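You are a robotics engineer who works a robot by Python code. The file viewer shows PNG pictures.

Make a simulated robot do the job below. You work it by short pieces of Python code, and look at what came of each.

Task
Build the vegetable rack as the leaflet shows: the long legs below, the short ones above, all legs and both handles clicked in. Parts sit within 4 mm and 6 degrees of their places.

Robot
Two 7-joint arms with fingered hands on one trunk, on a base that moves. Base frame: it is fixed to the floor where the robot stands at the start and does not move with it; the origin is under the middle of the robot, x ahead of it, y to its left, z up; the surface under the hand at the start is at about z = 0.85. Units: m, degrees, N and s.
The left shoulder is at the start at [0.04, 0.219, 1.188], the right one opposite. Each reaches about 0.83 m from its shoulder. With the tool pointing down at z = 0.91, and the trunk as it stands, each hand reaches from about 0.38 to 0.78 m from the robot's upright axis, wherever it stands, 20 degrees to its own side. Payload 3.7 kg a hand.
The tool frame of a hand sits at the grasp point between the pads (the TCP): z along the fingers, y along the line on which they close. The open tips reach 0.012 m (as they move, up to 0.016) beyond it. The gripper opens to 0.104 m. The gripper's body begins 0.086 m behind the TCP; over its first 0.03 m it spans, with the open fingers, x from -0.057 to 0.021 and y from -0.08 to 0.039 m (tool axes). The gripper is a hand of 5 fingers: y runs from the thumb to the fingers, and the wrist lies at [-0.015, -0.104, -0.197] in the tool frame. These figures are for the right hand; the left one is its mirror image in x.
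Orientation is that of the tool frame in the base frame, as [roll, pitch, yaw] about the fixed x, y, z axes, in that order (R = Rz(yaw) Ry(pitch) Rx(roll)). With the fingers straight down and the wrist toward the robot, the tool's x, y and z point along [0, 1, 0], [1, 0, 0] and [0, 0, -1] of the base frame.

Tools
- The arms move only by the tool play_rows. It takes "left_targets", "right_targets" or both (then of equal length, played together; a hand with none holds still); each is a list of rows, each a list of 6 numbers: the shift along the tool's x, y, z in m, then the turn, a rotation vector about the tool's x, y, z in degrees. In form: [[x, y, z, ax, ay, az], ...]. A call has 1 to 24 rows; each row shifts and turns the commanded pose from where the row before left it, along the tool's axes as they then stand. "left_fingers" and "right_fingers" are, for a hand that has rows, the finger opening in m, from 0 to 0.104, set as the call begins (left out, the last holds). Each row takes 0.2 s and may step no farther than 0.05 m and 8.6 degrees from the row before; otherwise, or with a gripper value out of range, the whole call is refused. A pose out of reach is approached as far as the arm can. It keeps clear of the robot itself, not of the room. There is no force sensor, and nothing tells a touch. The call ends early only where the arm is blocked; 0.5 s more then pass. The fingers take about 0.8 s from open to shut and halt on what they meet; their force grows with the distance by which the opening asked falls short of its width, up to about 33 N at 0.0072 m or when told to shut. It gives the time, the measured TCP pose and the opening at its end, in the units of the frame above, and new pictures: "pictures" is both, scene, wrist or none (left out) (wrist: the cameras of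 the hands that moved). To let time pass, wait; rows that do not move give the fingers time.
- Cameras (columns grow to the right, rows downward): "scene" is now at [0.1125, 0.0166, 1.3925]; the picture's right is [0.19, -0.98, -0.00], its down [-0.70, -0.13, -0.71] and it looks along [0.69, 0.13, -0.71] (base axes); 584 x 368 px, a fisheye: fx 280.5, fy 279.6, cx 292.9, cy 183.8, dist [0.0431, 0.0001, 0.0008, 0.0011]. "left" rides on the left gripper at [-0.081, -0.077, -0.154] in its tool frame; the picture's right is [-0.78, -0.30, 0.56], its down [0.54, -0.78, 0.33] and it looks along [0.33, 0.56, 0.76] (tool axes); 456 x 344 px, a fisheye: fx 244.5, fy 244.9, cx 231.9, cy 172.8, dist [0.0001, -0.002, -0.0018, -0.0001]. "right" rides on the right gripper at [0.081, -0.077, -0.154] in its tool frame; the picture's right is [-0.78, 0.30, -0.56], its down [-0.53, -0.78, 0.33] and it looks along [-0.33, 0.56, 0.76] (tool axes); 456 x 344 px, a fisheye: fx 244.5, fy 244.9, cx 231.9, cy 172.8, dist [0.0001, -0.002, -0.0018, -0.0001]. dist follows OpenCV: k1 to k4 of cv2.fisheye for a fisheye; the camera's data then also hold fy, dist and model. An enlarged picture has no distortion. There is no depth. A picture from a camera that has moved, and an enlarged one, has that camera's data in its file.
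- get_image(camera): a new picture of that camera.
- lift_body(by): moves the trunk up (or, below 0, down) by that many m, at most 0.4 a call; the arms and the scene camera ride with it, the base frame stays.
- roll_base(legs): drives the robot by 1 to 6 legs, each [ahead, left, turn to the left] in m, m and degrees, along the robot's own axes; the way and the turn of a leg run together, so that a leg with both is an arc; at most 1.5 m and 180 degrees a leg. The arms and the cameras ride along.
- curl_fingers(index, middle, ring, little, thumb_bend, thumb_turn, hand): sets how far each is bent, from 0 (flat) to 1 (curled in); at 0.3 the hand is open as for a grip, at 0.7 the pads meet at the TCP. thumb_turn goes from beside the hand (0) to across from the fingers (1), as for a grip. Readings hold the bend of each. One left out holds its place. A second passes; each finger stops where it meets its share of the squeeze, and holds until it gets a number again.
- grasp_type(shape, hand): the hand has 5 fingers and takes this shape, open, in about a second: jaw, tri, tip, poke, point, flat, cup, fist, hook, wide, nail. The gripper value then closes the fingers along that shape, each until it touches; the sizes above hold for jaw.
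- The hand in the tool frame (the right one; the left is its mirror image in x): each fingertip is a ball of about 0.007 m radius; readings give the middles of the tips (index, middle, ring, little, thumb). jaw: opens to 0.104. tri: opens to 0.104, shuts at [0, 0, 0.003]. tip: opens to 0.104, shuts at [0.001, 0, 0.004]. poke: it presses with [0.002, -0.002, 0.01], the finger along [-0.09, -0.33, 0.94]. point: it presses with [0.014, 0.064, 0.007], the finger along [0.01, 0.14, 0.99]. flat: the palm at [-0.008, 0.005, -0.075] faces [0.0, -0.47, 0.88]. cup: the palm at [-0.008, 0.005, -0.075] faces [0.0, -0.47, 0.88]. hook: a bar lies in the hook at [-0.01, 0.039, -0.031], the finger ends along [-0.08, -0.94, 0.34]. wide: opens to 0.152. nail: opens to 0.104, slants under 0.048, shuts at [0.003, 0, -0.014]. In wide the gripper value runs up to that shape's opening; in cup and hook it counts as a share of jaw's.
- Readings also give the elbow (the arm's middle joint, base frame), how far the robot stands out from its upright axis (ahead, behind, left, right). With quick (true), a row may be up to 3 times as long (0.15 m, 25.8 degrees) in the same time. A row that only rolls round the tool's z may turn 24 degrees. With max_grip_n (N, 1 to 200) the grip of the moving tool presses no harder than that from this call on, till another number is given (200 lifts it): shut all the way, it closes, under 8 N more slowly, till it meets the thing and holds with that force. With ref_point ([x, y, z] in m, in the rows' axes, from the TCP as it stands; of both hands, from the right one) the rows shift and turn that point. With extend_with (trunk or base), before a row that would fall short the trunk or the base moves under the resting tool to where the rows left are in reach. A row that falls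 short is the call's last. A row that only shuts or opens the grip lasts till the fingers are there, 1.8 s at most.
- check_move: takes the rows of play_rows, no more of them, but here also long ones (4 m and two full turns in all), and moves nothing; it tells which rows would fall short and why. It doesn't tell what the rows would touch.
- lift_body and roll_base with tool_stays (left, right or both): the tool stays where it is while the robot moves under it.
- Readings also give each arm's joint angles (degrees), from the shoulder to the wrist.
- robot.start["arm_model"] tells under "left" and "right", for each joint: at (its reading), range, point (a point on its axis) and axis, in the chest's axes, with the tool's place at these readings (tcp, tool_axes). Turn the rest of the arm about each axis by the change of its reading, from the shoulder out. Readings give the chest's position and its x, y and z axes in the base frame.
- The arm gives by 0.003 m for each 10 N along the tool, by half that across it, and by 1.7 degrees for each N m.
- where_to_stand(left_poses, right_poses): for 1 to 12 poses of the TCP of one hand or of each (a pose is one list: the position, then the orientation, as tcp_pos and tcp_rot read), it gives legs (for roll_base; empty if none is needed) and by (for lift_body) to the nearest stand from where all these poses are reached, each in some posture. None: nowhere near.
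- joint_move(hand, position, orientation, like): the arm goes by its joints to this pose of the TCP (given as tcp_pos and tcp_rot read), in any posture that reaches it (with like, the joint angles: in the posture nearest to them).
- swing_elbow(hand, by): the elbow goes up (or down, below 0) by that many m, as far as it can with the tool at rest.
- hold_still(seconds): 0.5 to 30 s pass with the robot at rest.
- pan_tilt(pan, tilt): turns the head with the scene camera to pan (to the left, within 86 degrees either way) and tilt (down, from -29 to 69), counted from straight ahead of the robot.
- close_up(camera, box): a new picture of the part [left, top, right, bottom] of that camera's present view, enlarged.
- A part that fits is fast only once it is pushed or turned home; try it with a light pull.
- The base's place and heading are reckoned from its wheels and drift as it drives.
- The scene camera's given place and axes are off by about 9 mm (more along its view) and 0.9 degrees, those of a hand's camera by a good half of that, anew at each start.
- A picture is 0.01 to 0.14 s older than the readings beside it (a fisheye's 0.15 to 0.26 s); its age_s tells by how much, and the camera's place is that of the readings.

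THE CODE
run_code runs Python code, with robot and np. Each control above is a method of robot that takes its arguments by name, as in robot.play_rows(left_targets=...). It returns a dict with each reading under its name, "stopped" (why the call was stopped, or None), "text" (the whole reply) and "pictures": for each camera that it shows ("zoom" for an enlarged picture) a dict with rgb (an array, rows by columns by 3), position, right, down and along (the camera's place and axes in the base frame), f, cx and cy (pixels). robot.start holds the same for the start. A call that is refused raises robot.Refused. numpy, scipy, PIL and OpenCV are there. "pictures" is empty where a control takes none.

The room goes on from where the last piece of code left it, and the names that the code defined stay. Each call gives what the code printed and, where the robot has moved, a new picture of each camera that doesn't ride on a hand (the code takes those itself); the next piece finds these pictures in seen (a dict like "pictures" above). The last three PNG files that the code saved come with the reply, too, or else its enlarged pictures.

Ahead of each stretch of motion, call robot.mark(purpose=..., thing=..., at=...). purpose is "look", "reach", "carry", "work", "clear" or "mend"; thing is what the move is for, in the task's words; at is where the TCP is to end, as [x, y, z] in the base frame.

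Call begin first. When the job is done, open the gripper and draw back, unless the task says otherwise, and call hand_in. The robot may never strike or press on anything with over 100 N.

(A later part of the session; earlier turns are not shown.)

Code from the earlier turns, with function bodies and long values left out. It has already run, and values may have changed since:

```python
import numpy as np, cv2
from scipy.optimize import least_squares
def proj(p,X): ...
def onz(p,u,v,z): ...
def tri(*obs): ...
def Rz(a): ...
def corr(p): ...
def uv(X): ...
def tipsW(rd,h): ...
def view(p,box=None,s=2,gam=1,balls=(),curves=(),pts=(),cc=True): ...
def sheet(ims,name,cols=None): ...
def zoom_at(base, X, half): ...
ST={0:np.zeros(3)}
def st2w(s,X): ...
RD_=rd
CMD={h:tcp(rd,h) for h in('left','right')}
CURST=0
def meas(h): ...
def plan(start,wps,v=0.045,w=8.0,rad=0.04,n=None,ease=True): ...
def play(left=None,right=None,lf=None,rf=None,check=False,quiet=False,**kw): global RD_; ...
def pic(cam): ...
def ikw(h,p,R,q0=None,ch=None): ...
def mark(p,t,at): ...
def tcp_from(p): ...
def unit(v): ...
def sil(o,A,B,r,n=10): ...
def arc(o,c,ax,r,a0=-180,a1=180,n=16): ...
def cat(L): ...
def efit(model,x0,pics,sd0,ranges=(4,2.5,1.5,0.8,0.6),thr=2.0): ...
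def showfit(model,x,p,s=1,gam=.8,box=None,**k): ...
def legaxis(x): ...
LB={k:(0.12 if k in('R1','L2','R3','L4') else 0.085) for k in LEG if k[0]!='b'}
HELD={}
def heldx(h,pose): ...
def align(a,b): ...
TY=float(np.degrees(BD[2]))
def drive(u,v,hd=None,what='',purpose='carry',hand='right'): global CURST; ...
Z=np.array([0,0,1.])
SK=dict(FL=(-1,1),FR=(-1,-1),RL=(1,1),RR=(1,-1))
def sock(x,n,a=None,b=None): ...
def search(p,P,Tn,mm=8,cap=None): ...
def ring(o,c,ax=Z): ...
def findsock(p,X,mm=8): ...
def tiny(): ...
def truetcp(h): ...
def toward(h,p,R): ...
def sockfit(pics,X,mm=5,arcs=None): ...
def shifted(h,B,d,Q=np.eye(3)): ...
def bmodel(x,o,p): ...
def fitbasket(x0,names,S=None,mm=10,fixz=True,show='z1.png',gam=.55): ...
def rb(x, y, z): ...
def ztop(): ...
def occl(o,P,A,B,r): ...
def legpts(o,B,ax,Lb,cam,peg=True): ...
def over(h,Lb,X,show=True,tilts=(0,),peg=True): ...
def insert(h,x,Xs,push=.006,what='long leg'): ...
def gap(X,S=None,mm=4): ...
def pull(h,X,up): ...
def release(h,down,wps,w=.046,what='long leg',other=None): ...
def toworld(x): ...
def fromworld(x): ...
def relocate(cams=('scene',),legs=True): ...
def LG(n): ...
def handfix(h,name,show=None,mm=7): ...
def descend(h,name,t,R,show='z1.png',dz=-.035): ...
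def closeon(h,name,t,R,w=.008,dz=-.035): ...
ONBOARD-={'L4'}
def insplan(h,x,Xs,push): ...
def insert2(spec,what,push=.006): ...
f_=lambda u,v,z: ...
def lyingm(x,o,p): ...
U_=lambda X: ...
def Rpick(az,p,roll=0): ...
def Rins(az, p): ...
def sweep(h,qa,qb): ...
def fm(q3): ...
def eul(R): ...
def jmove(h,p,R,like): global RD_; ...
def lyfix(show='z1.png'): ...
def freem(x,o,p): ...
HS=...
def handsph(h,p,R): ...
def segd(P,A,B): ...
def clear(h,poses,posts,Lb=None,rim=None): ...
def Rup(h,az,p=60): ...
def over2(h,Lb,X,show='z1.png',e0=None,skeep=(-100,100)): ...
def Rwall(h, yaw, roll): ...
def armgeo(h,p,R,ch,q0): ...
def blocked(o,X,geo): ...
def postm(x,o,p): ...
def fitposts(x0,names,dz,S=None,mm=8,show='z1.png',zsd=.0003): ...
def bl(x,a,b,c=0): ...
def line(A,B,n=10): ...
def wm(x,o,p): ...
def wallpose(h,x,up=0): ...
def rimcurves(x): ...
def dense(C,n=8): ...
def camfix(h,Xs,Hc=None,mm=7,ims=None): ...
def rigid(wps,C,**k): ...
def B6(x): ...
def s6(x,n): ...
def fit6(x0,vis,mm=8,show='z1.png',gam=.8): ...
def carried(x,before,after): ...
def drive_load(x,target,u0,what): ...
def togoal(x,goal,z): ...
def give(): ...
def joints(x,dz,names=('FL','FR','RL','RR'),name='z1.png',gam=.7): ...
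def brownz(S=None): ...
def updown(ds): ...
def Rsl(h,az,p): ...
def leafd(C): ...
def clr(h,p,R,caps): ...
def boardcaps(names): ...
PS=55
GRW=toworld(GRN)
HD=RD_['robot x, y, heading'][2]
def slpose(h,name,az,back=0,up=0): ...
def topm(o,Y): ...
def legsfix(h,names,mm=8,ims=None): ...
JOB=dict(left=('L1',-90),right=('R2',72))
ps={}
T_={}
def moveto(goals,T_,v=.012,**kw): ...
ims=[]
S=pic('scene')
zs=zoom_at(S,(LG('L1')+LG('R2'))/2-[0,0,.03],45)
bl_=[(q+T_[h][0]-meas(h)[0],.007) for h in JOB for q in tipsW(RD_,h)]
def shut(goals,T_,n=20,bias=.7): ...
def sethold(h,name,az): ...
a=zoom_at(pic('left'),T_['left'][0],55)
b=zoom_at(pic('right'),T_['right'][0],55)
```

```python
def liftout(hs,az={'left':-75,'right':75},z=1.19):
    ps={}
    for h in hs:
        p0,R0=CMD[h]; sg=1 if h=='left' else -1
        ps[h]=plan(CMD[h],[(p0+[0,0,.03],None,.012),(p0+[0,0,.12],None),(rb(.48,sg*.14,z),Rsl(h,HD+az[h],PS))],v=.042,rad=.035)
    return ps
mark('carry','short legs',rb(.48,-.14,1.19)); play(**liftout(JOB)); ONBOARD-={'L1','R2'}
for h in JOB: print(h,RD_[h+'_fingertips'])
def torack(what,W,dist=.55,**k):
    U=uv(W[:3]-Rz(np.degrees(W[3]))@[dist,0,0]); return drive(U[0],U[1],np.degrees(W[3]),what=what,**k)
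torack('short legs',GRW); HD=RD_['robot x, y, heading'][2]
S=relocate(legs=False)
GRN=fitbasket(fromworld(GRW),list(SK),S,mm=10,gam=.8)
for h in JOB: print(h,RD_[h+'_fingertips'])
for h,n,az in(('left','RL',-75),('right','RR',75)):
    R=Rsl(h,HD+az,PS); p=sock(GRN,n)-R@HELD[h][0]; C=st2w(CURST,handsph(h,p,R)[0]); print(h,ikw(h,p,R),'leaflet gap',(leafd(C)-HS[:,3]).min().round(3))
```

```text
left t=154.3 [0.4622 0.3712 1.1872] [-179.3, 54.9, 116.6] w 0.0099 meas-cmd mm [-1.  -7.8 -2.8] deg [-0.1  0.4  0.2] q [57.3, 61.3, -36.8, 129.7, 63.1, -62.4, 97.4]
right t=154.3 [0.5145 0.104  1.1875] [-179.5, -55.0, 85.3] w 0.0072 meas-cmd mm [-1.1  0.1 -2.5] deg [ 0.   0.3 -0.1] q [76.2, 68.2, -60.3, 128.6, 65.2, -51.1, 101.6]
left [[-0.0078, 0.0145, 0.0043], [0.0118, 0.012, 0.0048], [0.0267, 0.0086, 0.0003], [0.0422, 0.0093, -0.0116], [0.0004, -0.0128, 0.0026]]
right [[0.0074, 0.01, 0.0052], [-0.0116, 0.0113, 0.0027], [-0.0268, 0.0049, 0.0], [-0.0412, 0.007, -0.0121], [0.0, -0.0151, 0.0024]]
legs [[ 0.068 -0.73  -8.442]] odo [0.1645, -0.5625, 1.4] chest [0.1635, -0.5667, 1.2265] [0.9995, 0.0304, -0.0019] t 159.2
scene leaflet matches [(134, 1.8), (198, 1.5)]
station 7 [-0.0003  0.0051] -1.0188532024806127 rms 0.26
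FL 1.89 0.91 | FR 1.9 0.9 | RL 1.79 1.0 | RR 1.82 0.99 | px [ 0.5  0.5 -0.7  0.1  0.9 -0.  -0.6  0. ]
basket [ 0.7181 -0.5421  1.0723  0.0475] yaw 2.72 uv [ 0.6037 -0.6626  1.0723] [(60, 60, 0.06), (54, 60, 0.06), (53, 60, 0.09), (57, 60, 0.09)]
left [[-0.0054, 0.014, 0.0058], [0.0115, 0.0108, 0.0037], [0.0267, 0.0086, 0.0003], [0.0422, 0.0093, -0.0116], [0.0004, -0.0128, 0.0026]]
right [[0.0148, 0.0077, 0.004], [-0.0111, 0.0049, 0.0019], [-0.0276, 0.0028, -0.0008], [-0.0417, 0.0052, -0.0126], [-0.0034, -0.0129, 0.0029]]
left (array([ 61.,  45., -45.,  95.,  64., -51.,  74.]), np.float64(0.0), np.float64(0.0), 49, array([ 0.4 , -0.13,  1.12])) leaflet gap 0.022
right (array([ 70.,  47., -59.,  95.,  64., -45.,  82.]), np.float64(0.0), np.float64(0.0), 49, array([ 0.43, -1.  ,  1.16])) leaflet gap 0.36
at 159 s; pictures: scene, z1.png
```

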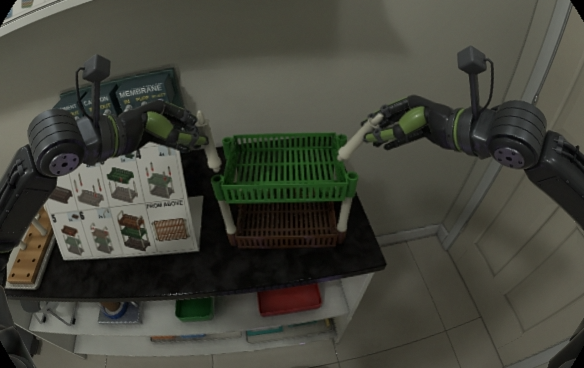

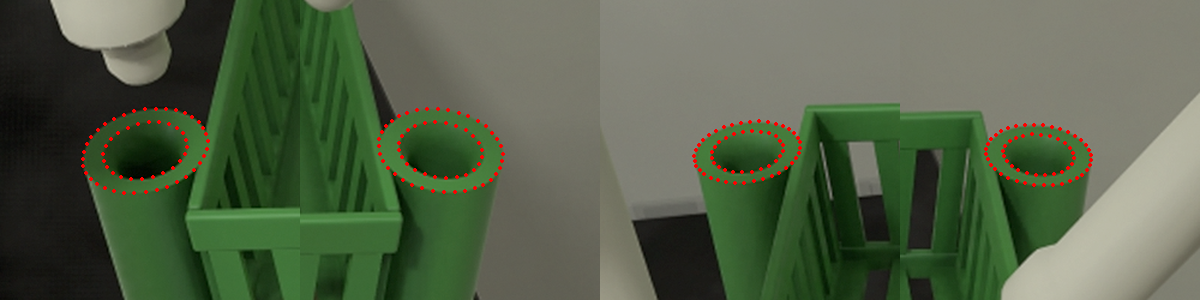

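```python
S=pic('scene'); Hc=pic('right'); t,R=tcp_from(Hc); zs=zoom_at(S,t-[0,0,.02],42); zh=zoom_at(Hc,t,60)
tr=[(q,.007) for q in tipsW(RD_,'right')]
sheet([view(zs,None,1.1,.7,tr),view(zh,None,1.4,.7,tr)],'z1.png'); print(RD_['right_gripper_width'],RD_['right_bend'])
```

```text
0.0045 [0.66, 0.71, 0.71, 0.71, 0.66, 1.0]
at 159 s; pictures: z1.png
```

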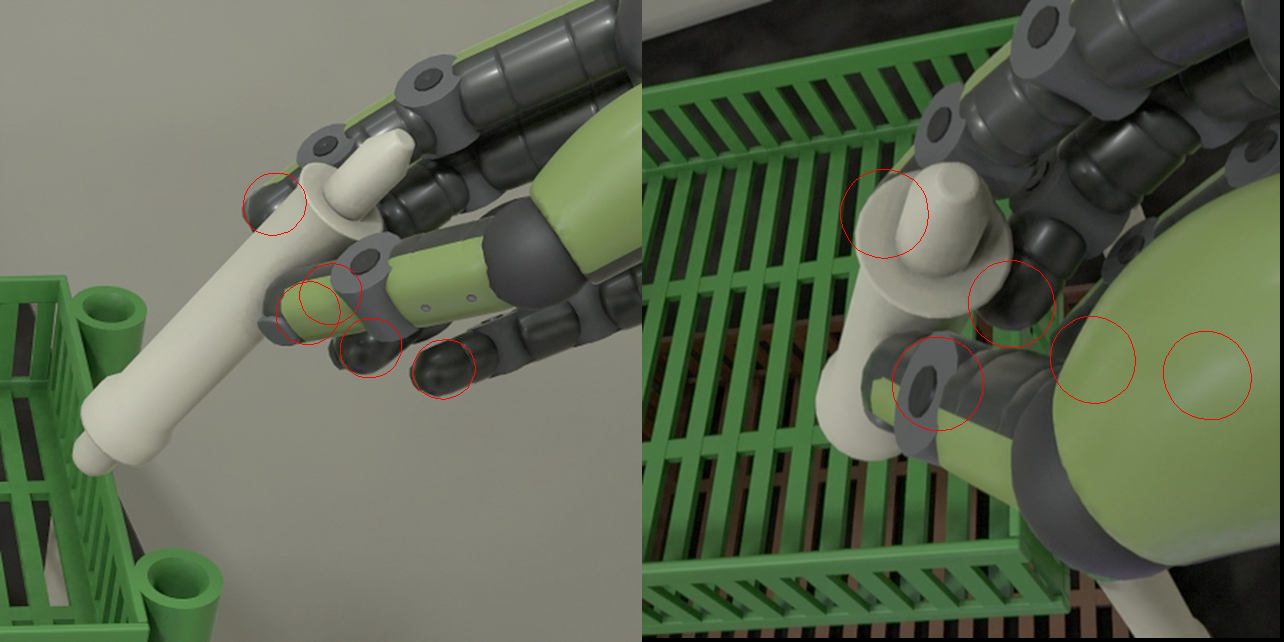

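```python
def genm(Lb):
    def m(x,o,p):
        B=x[:3]; ax=legaxis(x); e=x[5:8] if p['cam']!='scene' else 0; o=o+e
        L=[arc(o,B+Lb*ax,ax,.0114,-135,135,24),arc(o,B+(Lb+.02)*ax,ax,.003,100,260,6),sil(o,B+(Lb+.004)*ax,B+(Lb+.012)*ax,.0057,3),sil(o,B+.016*ax,B+(Lb-.012)*ax,.0095,9),arc(o,B,ax,.0116,-85,85,16)]
        if p['cam']=='scene': L+=[sil(o,B+.002*ax,B+.005*ax,.0116,2),arc(o,B-.0155*ax,ax,.003,-50,50,5)]
        P,Tn=cat(L); return P-e,Tn
    return m
Bt,e1_=tri((corr(zs),122/1.1,428/1.1),(corr(zh),(864-642)/1.4,412/1.4)); Tt,e2_=tri((corr(zs),403/1.1,140/1.1),(corr(zh),(962-642)/1.4,187/1.4)); print(Bt,e1_,Tt,e2_,np.linalg.norm(Tt-Bt))
a=unit(Tt-Bt); m=genm(.085)
x,info=efit(m,np.r_[Bt,a[:2]/a[2],0,0,0],[zs,zh],[.005]*3+[.08,.08]+[.002]*3,ranges=(3,2,1,.6),thr=.6); print(x,info,np.degrees(np.arctan(x[3:5])))
HELD['right']=(R.T@(x[:3]-x[5:8]-t),R.T@legaxis(x)); print(HELD['right'],'angle to tool z',np.degrees(np.arccos(-HELD['right'][1][2]))); eR=x[5:8].copy()
i1=[showfit(m,x,zs,.75,.7),showfit(m,x,zh,.96,.7)]
def fitheld(h,Lb,e0=None,tilts=(0,)):
    S=pic('scene'); Hc=pic(h); t,R=tcp_from(Hc); x0=heldx(h,(t,R)); mid=x0[:3]+legaxis(x0)*(Lb*.5); e0=np.zeros(3) if e0 is None else e0
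    zs=zoom_at(S,mid,280*(Lb*.5+.028)/np.linalg.norm(mid-S['position'])); zh=zoom_at(Hc,t,60); m=genm(Lb); best=None
    for dx in tilts:
        for dy in tilts:
            y=np.r_[x0+[-dx*(Lb-.022),-dy*(Lb-.022),0,dx,dy],e0]; y[:3]+=e0
            x,info=efit(m,y,[zs,zh],[.005]*3+[.08,.08]+[.002]*3,ranges=(4,2.5,1.5,.8,.6),thr=.6); sc=sum(i[0] for i in info)
            if best is None or sc>best[0]: best=(sc,x,info)
    sc,x,info=best; HELD[h]=(R.T@(x[:3]-x[5:8]-t),R.T@legaxis(x)); print(h,x[:3],'tilt',np.degrees(np.arctan(x[3:5])).round(1),'err',(x[5:]*1000).round(1),info,'angle to tool z %.1f'%np.degrees(np.arccos(-HELD[h][1][2])))
    return x,[showfit(m,x,zs,.75,.7),showfit(m,x,zh,.96,.7)]
xl,i2=fitheld('left',.085,tilts=(0,-.06,.06)); eL=xl[5:8].copy()
sheet(i1+i2,'z1.png')
```

```text
[ 0.6471 -0.6516  1.1346] [0.0002, 0.0002] [ 0.638  -0.7008  1.2208] [0.0005, 0.0005] 0.09967930603379083
[ 0.6418 -0.6499  1.1388 -0.1503 -0.5402 -0.008   0.0023  0.0062] [(55, 79, 0.17), (62, 70, 0.06)] [ -8.5455 -28.3777]
(array([-0.0224,  0.0006,  0.0612]), array([ 0.4347, -0.0312, -0.9   ])) angle to tool z 25.837837402903983
left [ 0.6303 -0.425   1.1245] tilt [2.1 4. ] err [ 2.1 -0.3  1. ] [(77, 79, 0.09), (58, 70, 0.07)] angle to tool z 51.7
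at 159 s; pictures: z1.png
```

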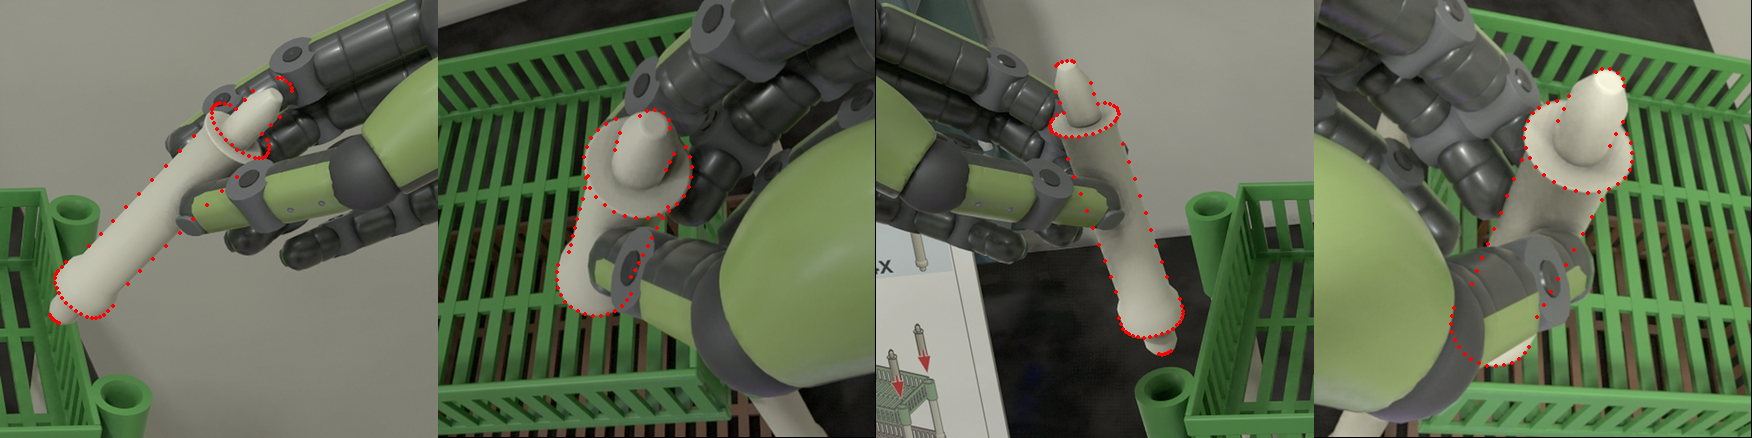

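```python
m=genm(.085); res_=[]
o=corr(zs)['position']; w=unit(Tt-o)
for k in(-.006,-.003,0,.003,.006):
    for da in(-.12,-.06,0,.06,.12):
        T2=Tt+k*w; a2=unit(a+da*w); B2_=T2-.105*a2
        x,info=efit(m,np.r_[B2_,a2[:2]/a2[2],0,0.003,0],[zs,zh],[.005]*3+[.08,.08]+[.002]*3,ranges=(3,2,1,.6),thr=.6); res_.append((sum(i[0] for i in info),x,info))
res_.sort(key=lambda r:-r[0])
for sc,x,info in res_[:3]: print(sc,x,info)
sc,x,info=res_[0]; eR=x[5:8].copy(); HELD['right']=(R.T@(x[:3]-x[5:8]-t),R.T@legaxis(x)); print(HELD['right'],'angle to tool z',np.degrees(np.arccos(-HELD['right'][1][2])))
sheet([showfit(m,x,zs,.9,.7),showfit(m,x,zh,1.15,.7)],'z1.png')
```

```text
133 [ 0.6544 -0.652   1.1287 -0.1492 -0.5393  0.0045  0.0002 -0.0038] [(71, 79, 0.07), (62, 70, 0.06)]
130 [ 0.6545 -0.652   1.1286 -0.1499 -0.539   0.0046  0.0002 -0.0039] [(68, 79, 0.08), (62, 70, 0.07)]
130 [ 0.6544 -0.652   1.1287 -0.1499 -0.539   0.0046  0.0003 -0.0039] [(68, 79, 0.09), (62, 70, 0.06)]
(array([-0.0226,  0.0007,  0.0613]), array([ 0.4355, -0.0305, -0.8997])) angle to tool z 25.884483293008774
at 159 s; pictures: z1.png
```

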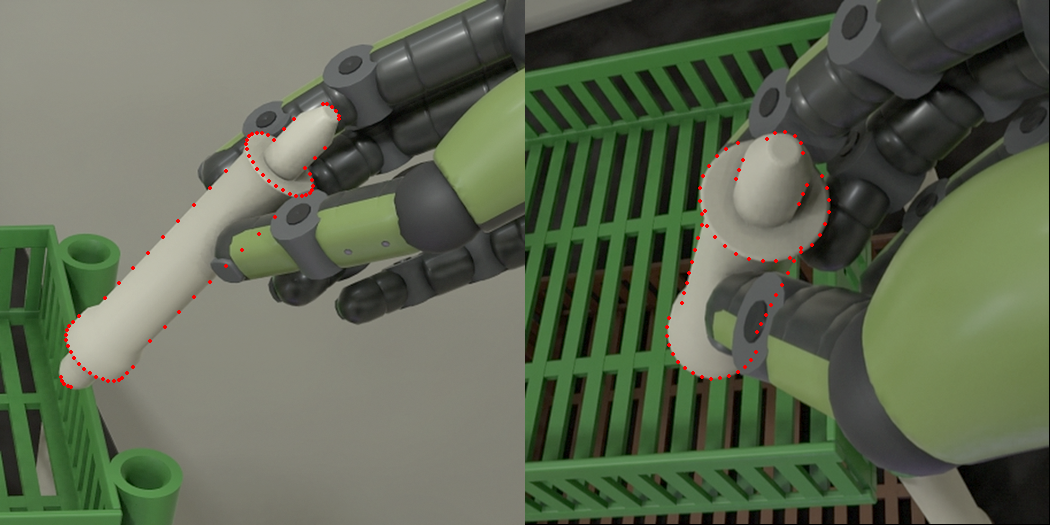

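```python
def uprightover(h,x,X,gap_=.03):
    Q=align(legaxis(x),Z); return shifted(h,x[:3],X+[0,0,gap_]-x[:3],Q)
XR=sock(GRN,'FR'); XL=sock(GRN,'RL')
pr,Rr=uprightover('right',x,XR); pl,Rl=uprightover('left',xl,XL)
rp=plan(CMD['right'],[(pr,Rr)],v=.03,w=8); lp=plan(CMD['left'],[(pl+[0,0,.012],Rl),(pl,None)],v=.04)
print(len(rp),len(lp),[round(float((p+R@HELD['right'][0])[2]),3) for p,R in rp])
mark('mend','short leg',pr-[0,0,.03])
play(right=rp,left=lp,lf=0.0,rf=0.0,max_grip_n=9)
for h in CMD: print(h,RD_[h+'_fingertips'])
xr,i1=fitheld('right',.085,eR*.5,tilts=(0,-.1,.1)); xl,i2=fitheld('left',.085,eL,tilts=(0,)); sheet(i1+i2,'z1.png')
```

```text
5 6 [1.132, 1.124, 1.117, 1.112, 1.109]
left t=161.0 [ 0.7727 -0.4018  1.1654] [175.4, 51.6, 103.4] w 0.0102 meas-cmd mm [-3.3 -3.2 -2.8] deg [-0.2  0.3  0.2] q [63.7, 44.9, -43.3, 98.3, 61.1, -57.3, 74.6]
right t=161.0 [ 0.6557 -0.68    1.1703] [-178.3, -25.6, 75.8] w 0.0063 meas-cmd mm [-0.9 -0.7 -4.2] deg [-0.1  0.2 -0.3] q [91.1, 49.7, -66.8, 118.5, 68.4, -84.3, 90.7]
left [[-0.0055, 0.0125, 0.0045], [0.0115, 0.0111, 0.0034], [0.0267, 0.0086, 0.0003], [0.0422, 0.0093, -0.0116], [0.0014, -0.0155, 0.0027]]
right [[0.0066, 0.0119, 0.005], [-0.0114, 0.0084, 0.0033], [-0.0276, 0.0028, -0.0008], [-0.0417, 0.0052, -0.0126], [0.0002, -0.0158, 0.0037]]
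right [ 0.6577 -0.6765  1.1018] tilt [-1.2  2.1] err [ 0.9  0.1 -2.5] [(67, 79, 0.1), (61, 70, 0.07)] angle to tool z 27.6
left [ 0.7837 -0.4055  1.1009] tilt [-6.5 -0.5] err [ 3.1 -0.  -0.4] [(72, 79, 0.15), (53, 70, 0.07)] angle to tool z 50.5
at 161 s; pictures: scene, z1.png
```

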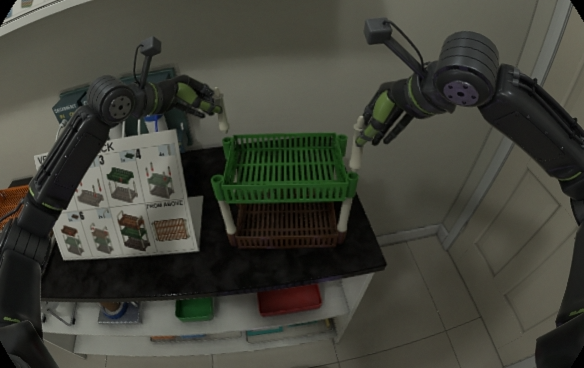

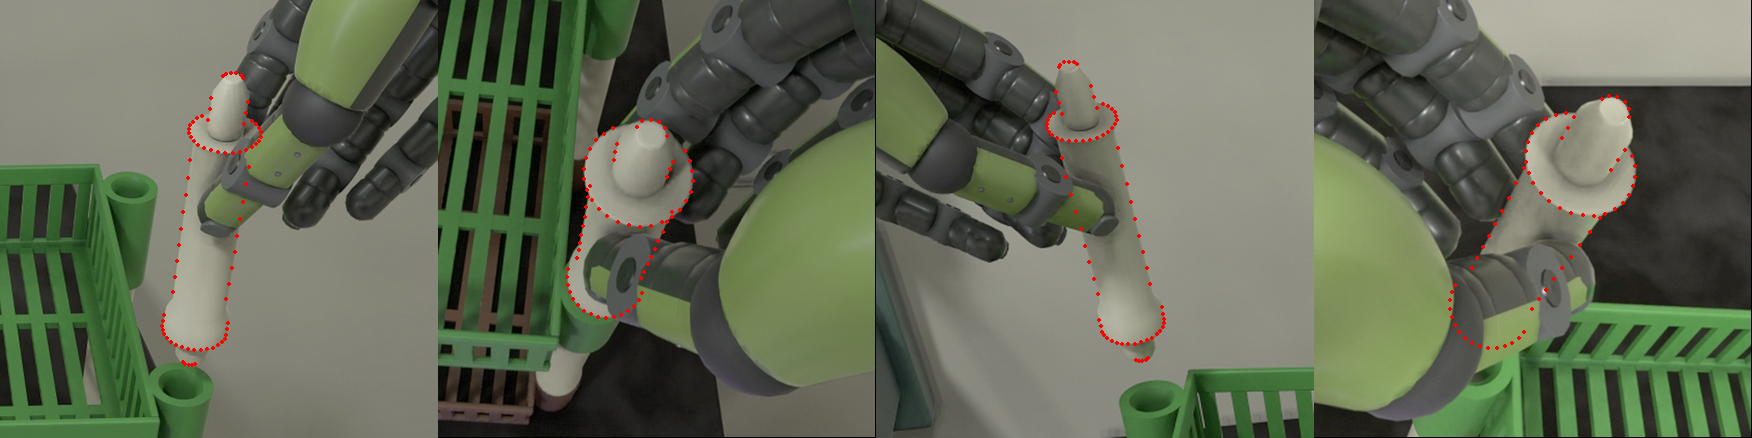

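```python
xr,XsR,_=over2('right',.085,XR,'z2.png',skeep=(-80,80))
xl,XsL,_=over2('left',.085,XL,'z1.png',skeep=(-80,80))
```

```text
code22:9: RuntimeWarning: invalid value encountered in sqrt
  for sg in(1,-1): P.append(A+t*(B-A)+r*(k*w+sg*np.sqrt(1-k*k)*s))
right sock score 1.18/1.03 [(118, 131, 0.1), (42, 46, 0.07), (38, 56, 0.16)] cam err [-2.9  0.9 -0.2] socket shift [ 0.2 -0.1] LEG-SOCKET mm [-4.7 -0.2 32. ] tilt [-2.   2.2]
(array([-0.0254,  0.0026,  0.0603]), array([ 0.4588, -0.0702, -0.8858]))
left sock score 0.99/0.64 [(122, 135, 0.11), (45, 46, 0.09), (35, 56, 0.11)] cam err [-2.2 -1.3  2.7] socket shift [-0.1 -0.1] LEG-SOCKET mm [ 3.8  2.1 31.2] tilt [-7.5 -0.8]
(array([0.0472, 0.0041, 0.0445]), array([-0.768 , -0.0775, -0.6357]))
at 161 s; pictures: z2.png, z1.png
```

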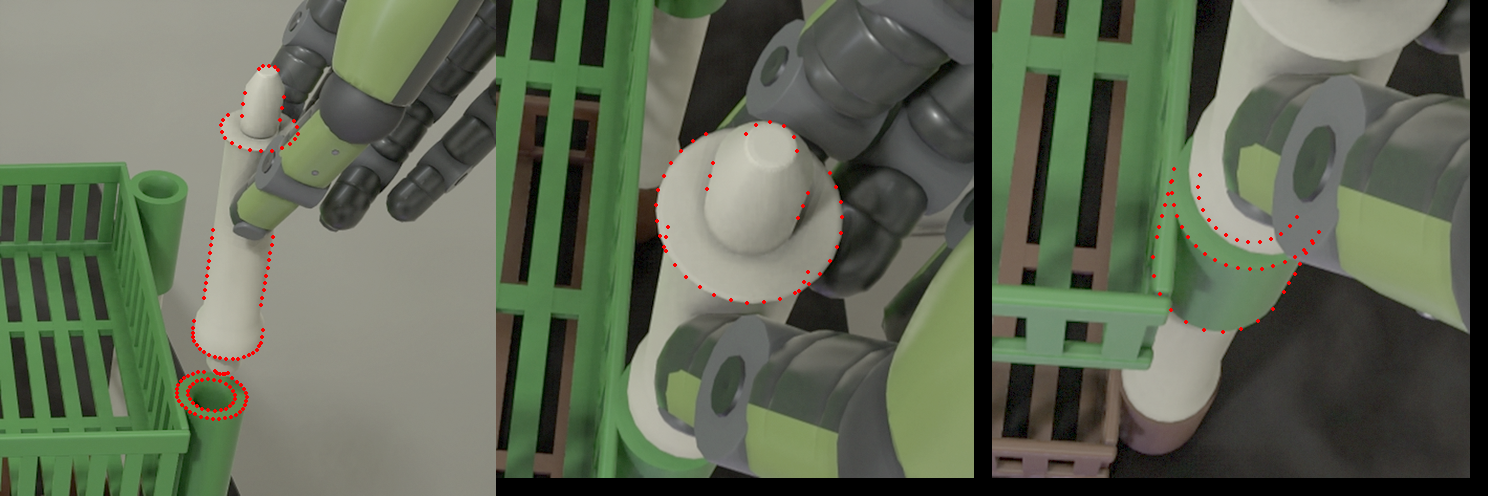

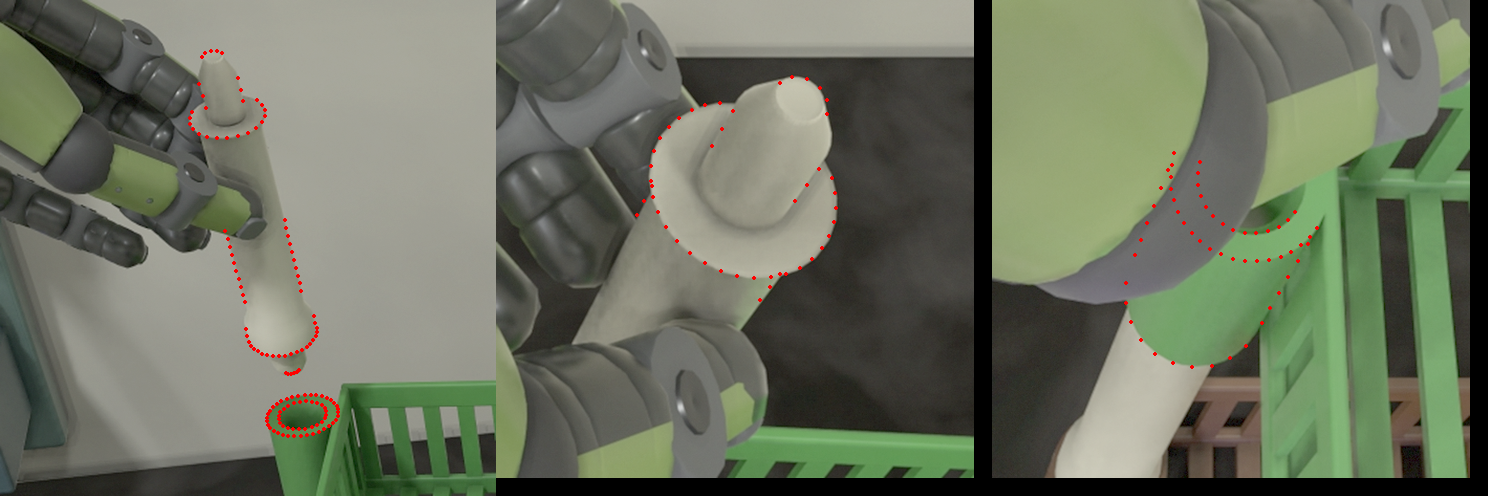

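```python
ps={}
for h,x_,X in(('left',xl,XsL),('right',xr,XsR)):
    p,R=uprightover(h,x_,X,.02); ps[h]=plan(CMD[h],[(p,R)],v=.006,w=3,n=4)
play(**ps)
for h in CMD: print(h,RD_[h+'_fingertips'])
xr,XsR,_=over2('right',.085,XR,'z2.png',skeep=(-80,80))
xl,XsL,_=over2('left',.085,XL,'z1.png',skeep=(-80,80))
```

```text
left t=162.3 [ 0.7791 -0.4046  1.1538] [-172.8, 50.0, 112.6] w 0.0102 meas-cmd mm [-1.5 -4.8 -3.1] deg [-0.2  0.5  0.3] q [66.5, 42.1, -44.3, 92.6, 65.8, -62.9, 73.6]
right t=162.3 [ 0.6642 -0.6813  1.1591] [-175.7, -27.3, 74.7] w 0.0051 meas-cmd mm [ 0.5  0.4 -3.1] deg [-0.1  0.  -0.2] q [88.8, 50.5, -66.7, 116.8, 69.1, -81.6, 89.6]
left [[-0.0055, 0.0125, 0.0045], [0.0115, 0.0111, 0.0034], [0.0267, 0.0086, 0.0003], [0.0422, 0.0093, -0.0116], [0.0014, -0.0155, 0.0027]]
right [[0.0071, 0.0108, 0.0052], [-0.0114, 0.0084, 0.0033], [-0.0276, 0.0028, -0.0008], [-0.0417, 0.0052, -0.0126], [0.0002, -0.0158, 0.0037]]
right sock score 1.22/0.99 [(109, 122, 0.09), (40, 46, 0.06), (42, 56, 0.08)] cam err [-2.8  2.1 -0.6] socket shift [ 0.1 -0.3] LEG-SOCKET mm [ 1.5  1.1 20.3] tilt [-0.9 -0.8]
(array([-0.0242,  0.0034,  0.0611]), array([ 0.442 , -0.0804, -0.8934]))
left sock score 0.58/0.57 [(78, 120, 0.11), (44, 46, 0.06), (33, 56, 0.16)] cam err [1.5 5.9 1.9] socket shift [-0.1 -0.2] LEG-SOCKET mm [ 2.3  4.3 19.8] tilt [1.4 0.4]
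(array([0.0468, 0.0021, 0.0436]), array([-0.7678, -0.0576, -0.6381]))
at 162 s; pictures: scene, z2.png, z1.png
```

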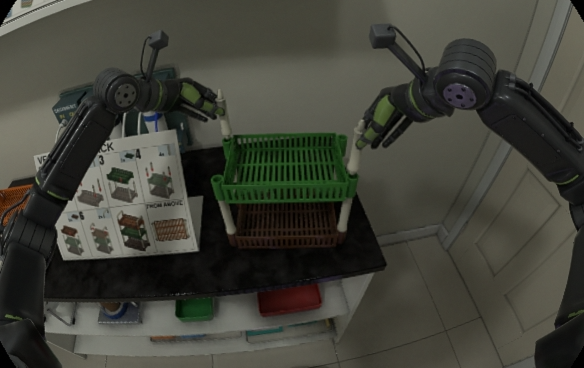

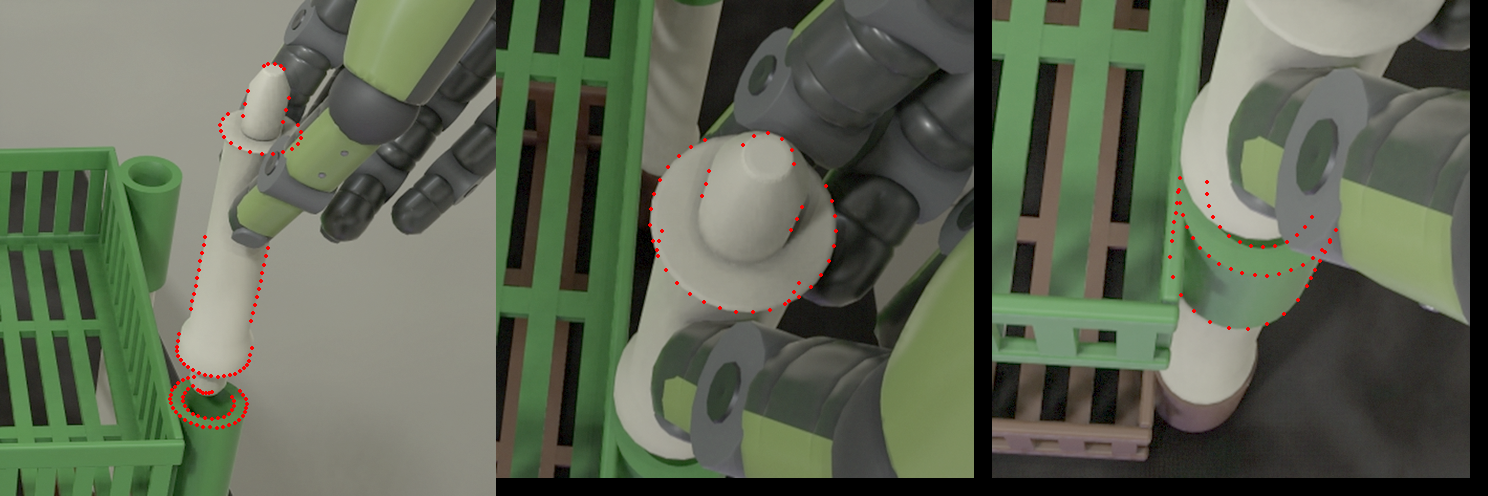

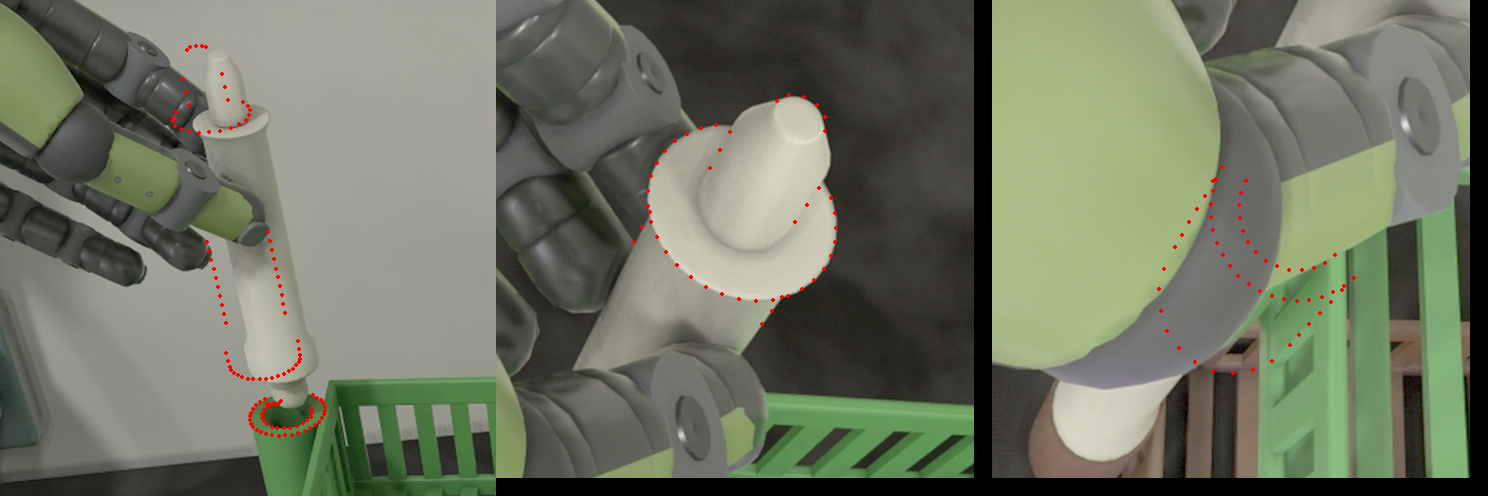

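```python
def over3(h,Lb,Bk,n,refs,show='z1.png',e0=None,tilts=(0,-.04,.04)):
    """leg over socket n of basket Bk; the hand camera is placed by the sockets in refs"""
    X=sock(Bk,n); S=pic('scene'); Hc=pic(h); pose=tcp_from(Hc); x0=heldx(h,pose); top=x0[:3]+legaxis(x0)*(Lb+.02); mid=(top+X)/2; d=np.linalg.norm(mid-S['position'])
    zs=zoom_at(S,mid-[0,0,.004],max(22,280*((top[2]-X[2])*.5+.008)/d)); zh=zoom_at(Hc,top-[0,0,.025],40); zh['part']='top'; zs['part']='all'
    B0=x0[:3]; a0=legaxis(x0); c=corr(zs); o=c['position']; P,Tn=ring(o,X); keep=~(occl(o,P,B0,B0+Lb*a0,.0128)|occl(o,P,B0-.016*a0,B0,.0072))
    s,a,b=search(zs,P[keep],Tn[keep],4); ds=onz(c,*(proj(c,X)[0]+s),X[2])-X; zk=[]; ob=[]; H_,W_=Hc['rgb'].shape[:2]
    for k in refs:
        Y=sock(Bk,k)+ds; q=proj(corr(Hc),Y)[0]
        if not(8<q[0]<W_-8 and 8<q[1]<H_-8): continue
        p=zoom_at(Hc,Y,28); p['part']=k; q,a,b=findsock(p,Y,7); print(k,a,b,end=' ')
        if a>1.35*b: zk.append(p); ob.append((corr(p),q,Y))
    e0=np.zeros(3) if e0 is None else e0
    e=least_squares(lambda e:np.concatenate([(proj(c,Y-e)[0]-q)/2 for c,q,Y in ob]+[(e-e0)/.003]),e0,x_scale=.01).x
    def m(x,o,p):
        B=x[:3]; ax=legaxis(x); sh=np.array([x[8],x[9],0])
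        if p['part']=='all':
            P,Tn=ring(o,X+sh); return cat(legpts(o,B,ax,Lb,'scene')+[(P[keep],Tn[keep]),arc(o,B+Lb*ax,ax,.0114,-120,120,16),arc(o,B+(Lb+.02)*ax,ax,.003,110,250,5),sil(o,B+(Lb+.004)*ax,B+(Lb+.012)*ax,.0057,3)])
        e=x[5:8]; o=o+e
        if p['part']=='top': P,Tn=cat([arc(o,B+Lb*ax,ax,.0114,-135,135,28),arc(o,B+(Lb+.02)*ax,ax,.003,100,260,6)])
        else: P,Tn=ring(o,sock(Bk,p['part'])+sh); P=P[::3];Tn=Tn[::3]
        return P-e,Tn
    best=None; sd=[.005,.005,.005,.05,.05,.002,.002,.002,.003,.003]
    for dx in tilts:
        for dy in tilts:
            y=np.r_[x0,e,ds[:2]]; y[:3]+=e; y[:2]-=np.array([dx,dy])*Lb; y[3:5]+=[dx,dy]
            x,info=efit(m,y,[zs,zh]+zk,sd,ranges=(3,2,1.2,.8,.6),thr=.5); sc=sum(i[0] for i in info)
            if best is None or sc>best[0]: best=(sc,x,info)
        if best[0]>.93*sum(i[1] for i in info): break
    sc,x,info=best; Xs=X+[x[8],x[9],0]; t,R=pose
    HELD[h]=(R.T@(x[:3]-x[5:8]-t),R.T@legaxis(x))
    print('\n',h,info,'cam err',(x[5:8]*1000).round(1),'socket shift',(x[8:]*1000).round(1),'LEG-SOCKET mm',((x[:3]-Xs)*1000).round(1),'tilt',np.degrees(x[3:5]).round(1),'angle %.1f'%np.degrees(np.arccos(-HELD[h][1][2])))
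    if show: sheet([showfit(m,x,zs,.7,.6),showfit(m,x,zh,.7,.6)]+[showfit(m,x,p,.7,.6) for p in zk[:1]],show)
    return x,Xs,x[:3]
xl,XsL,_=over3('left',.085,GRN,'RL',['RR','FR','FL'],e0=np.array([-.002,-.001,.002]))
```

```text
RR 1.83 0.95 FR 1.72 0.99 
 left [(109, 120, 0.12), (34, 34, 0.06), (20, 20, 0.09), (18, 20, 0.14)] cam err [-1.7 -0.4  2.6] socket shift [-0.  -0.2] LEG-SOCKET mm [ 0.6 -2.2 19.6] tilt [0.7 0.4] angle 50.1
at 162 s; pictures: z1.png
```

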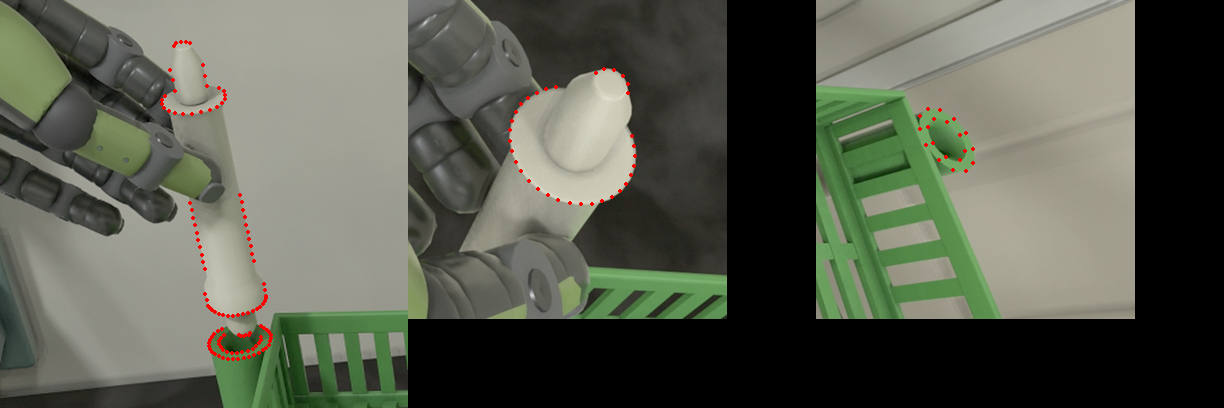

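```python
def insplan(h,x,Xs,push):
    Xl=x[:3]; Q=align(legaxis(x),Z); d=Xs-Xl
    a=shifted(h,Xl,np.r_[d[:2],min(-.002,d[2]+.02)],Q); b=shifted(h,Xl,d+[0,0,.004],Q); c=shifted(h,Xl,d-[0,0,push],Q)
    return plan(CMD[h],[(a[0],a[1],.004),(b[0],b[1],.005),(c[0],c[1],.003)],rad=.002)+[c]
insert2(dict(left=(xl,XsL),right=(xr,XsR)),'short legs',push=.005)
S=pic('scene'); g1=gap(XsL,S); g2=gap(XsR,S)
i1=[view(zoom_at(pic(h),meas(h)[0],55),None,1,.7) for h in('left','right')]
sheet([g1,g2]+i1,'z1.png')
```

```text
left t=164.1 [ 0.7784 -0.4021  1.1325] [-174.7, 50.3, 111.1] w 0.0109 meas-cmd mm [-0.8 -4.1  0.2] deg [-0.4 -0.1  0.2] q [63.8, 43.8, -45.8, 94.1, 64.5, -58.6, 73.7]
right t=164.1 [ 0.6625 -0.681   1.1377] [-174.9, -26.6, 74.3] w 0.0058 meas-cmd mm [-0.8  0.9  0.7] deg [ 0.2  0.1 -0.2] q [87.4, 51.0, -68.9, 117.4, 67.4, -79.6, 90.4]
left give mm [0.7 0.7 3.2] [[-0.0055, 0.0125, 0.0045], [0.0115, 0.0111, 0.0034], [0.0267, 0.0086, 0.0003], [0.0422, 0.0093, -0.0116], [-0.0002, -0.0151, 0.0031]]
right give mm [-1.2  0.4  3.8] [[0.0071, 0.0108, 0.0052], [-0.0114, 0.0084, 0.0033], [-0.0276, 0.0028, -0.0008], [-0.0417, 0.0052, -0.0126], [0.0002, -0.0158, 0.0037]]
gap mm 0.44 [-0.74 -0.09 -0.75  0.35] [(41, 52, 0.07)]
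gap mm 0.53 [-0.24 -0.7   0.03 -0.16] [(44, 52, 0.06)]
at 164 s; pictures: scene, z1.png
```

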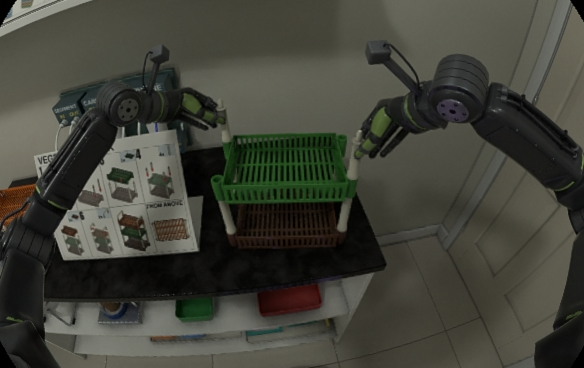

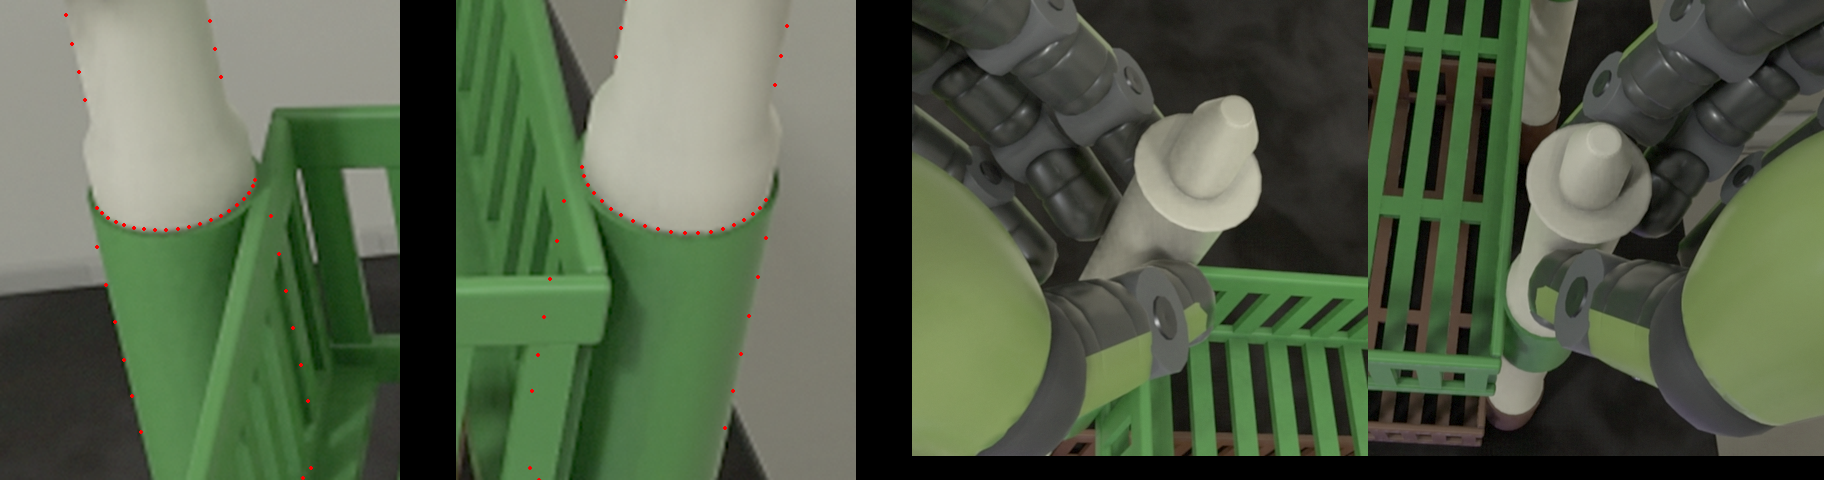

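```python
def pull2(Xs,up):
    play(**{h:[(CMD[h][0]+[0,0,up*k],CMD[h][1]) for k in(.4,.8,1)] for h in Xs}); S=pic('scene'); return [gap(X+[0,0,.003],S,mm=5) for X in Xs.values()]
gs=pull2(dict(left=XsL,right=XsR),.009)
joints(GRN,-.045,('FL','FR'),'z2.png'); sheet(gs,'z1.png')
```

```text
left t=165.7 [ 0.7752 -0.4021  1.1382] [-174.3, 50.0, 111.5] w 0.0103 meas-cmd mm [-4.  -4.1 -3.1] deg [-0.2  0.2  0.3] q [64.6, 43.8, -45.6, 94.6, 64.7, -60.0, 74.3]
right t=165.7 [ 0.6616 -0.6816  1.1443] [-174.6, -26.2, 74.2] w 0.005 meas-cmd mm [-1.7  0.3 -1.7] deg [-0.1  0.4 -0.2] q [88.2, 50.7, -68.5, 117.2, 68.4, -80.8, 90.2]
gap mm -0.33 [-0.99  1.38 -1.16  1.04] [(44, 52, 0.09)]
gap mm 0.58 [-0.69  0.54 -0.62  1.12] [(45, 52, 0.08)]
at 166 s; pictures: scene, z2.png, z1.png
```

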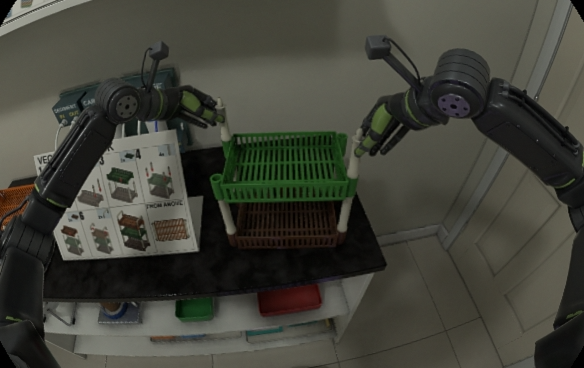

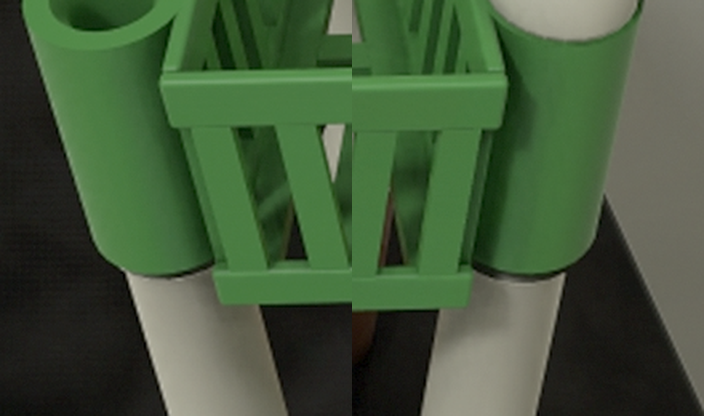

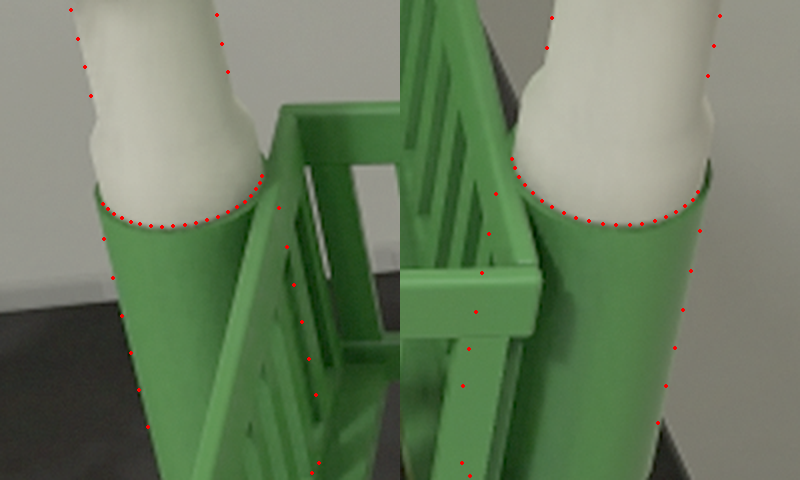

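```python
def setdown_release(hs,down,ends,what,w=.046):
    e0={h:meas(h)[0]-CMD[h][0] for h in hs}; mark('clear',what,ends[list(hs)[-1]][0])
    play(**{h:[(CMD[h][0]-[0,0,down*k],CMD[h][1]) for k in(.6,1)] for h in hs},quiet=True); print({h:((meas(h)[0]-CMD[h][0]-e0[h])*1000).round(1) for h in hs})
    ps={}
    for h in hs:
        p,R=CMD[h]; p=p+[0,0,.001]; ps[h]=[(p,R)]*3+plan((p,R),[(p-R[:,2]*.03+[0,0,.035],None,.022),(np.r_[(p-R[:,2]*.04)[:2]*.7+ends[h][0][:2]*.3,ends[h][0][2]],None),ends[h]],v=.04,rad=.03)
    play(**ps,**{h[0]+'f':w for h in hs})
setdown_release(['left','right'],.006,dict(left=(rb(.44,.14,1.24),Rsl('left',HD-90,PS)),right=(rb(.44,-.16,1.24),Rsl('right',HD+50,PS))),'short legs')
GRN=fitbasket(GRN,['FL','RR'],mm=6,gam=.8,show=None); GRW=toworld(GRN)
B2=fitposts(GRN,['FR','RL'],.085,mm=4)
r=drive(0.05,0.11,what='short legs',purpose='reach'); HD=RD_['robot x, y, heading'][2]
S=relocate()
```

```text
{'left': array([ 2.4, -0.9,  1.7]), 'right': array([ 1.3, -0.4, -1.1])}
left t=170.4 [ 0.5993 -0.4169  1.2386] [-179.7, 55.2, 92.2] w 0.0457 meas-cmd mm [-1.6 -5.  -1.4] deg [-0.2  0.2  0.6] q [61.7, 61.6, -30.4, 123.1, 88.0, -63.5, 76.3]
right t=170.4 [ 0.6074 -0.7111  1.2378] [-179.3, -54.9, 50.8] w 0.0458 meas-cmd mm [-0.9  0.7 -2.2] deg [ 0.2  0.4 -0. ] q [91.1, 62.4, -60.0, 141.8, 55.7, -87.1, 135.2]
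FL 1.88 0.98 | RR 1.86 1.02 | px [ 0.2 -0.1 -0.2  0.3]
basket [ 0.717  -0.5421  1.0723  0.0479] yaw 2.74 uv [ 0.6027 -0.6625  1.0723] [(59, 60, 0.04), (59, 60, 0.07)]
FR 1.9 0.82 | RL 2.01 1.08 | px [-0. -0.  0.  0.]
posts [ 0.7168 -0.5422  1.0721  0.0494] yaw 2.83 uv [ 0.6024 -0.6625  1.0721] [(41, 46, 0.12), (42, 46, 0.12)]
legs [[-0.063  0.686  9.458]] odo [0.0206, 0.1229, 11.4] chest [0.0215, 0.1236, 1.2281] [0.981, 0.1938, -0.0017] t 175.0
scene leaflet matches [(188, 6.4), (187, 6.1)]
scene [('L3', [0.1, -0.7], 36, True), ('R4', [-0.0, -1.0], 28, True)]
station 8 [ 0.0019 -0.0015] -1.005464651747296 rms 0.45
at 175 s; pictures: scene, z1.png
```

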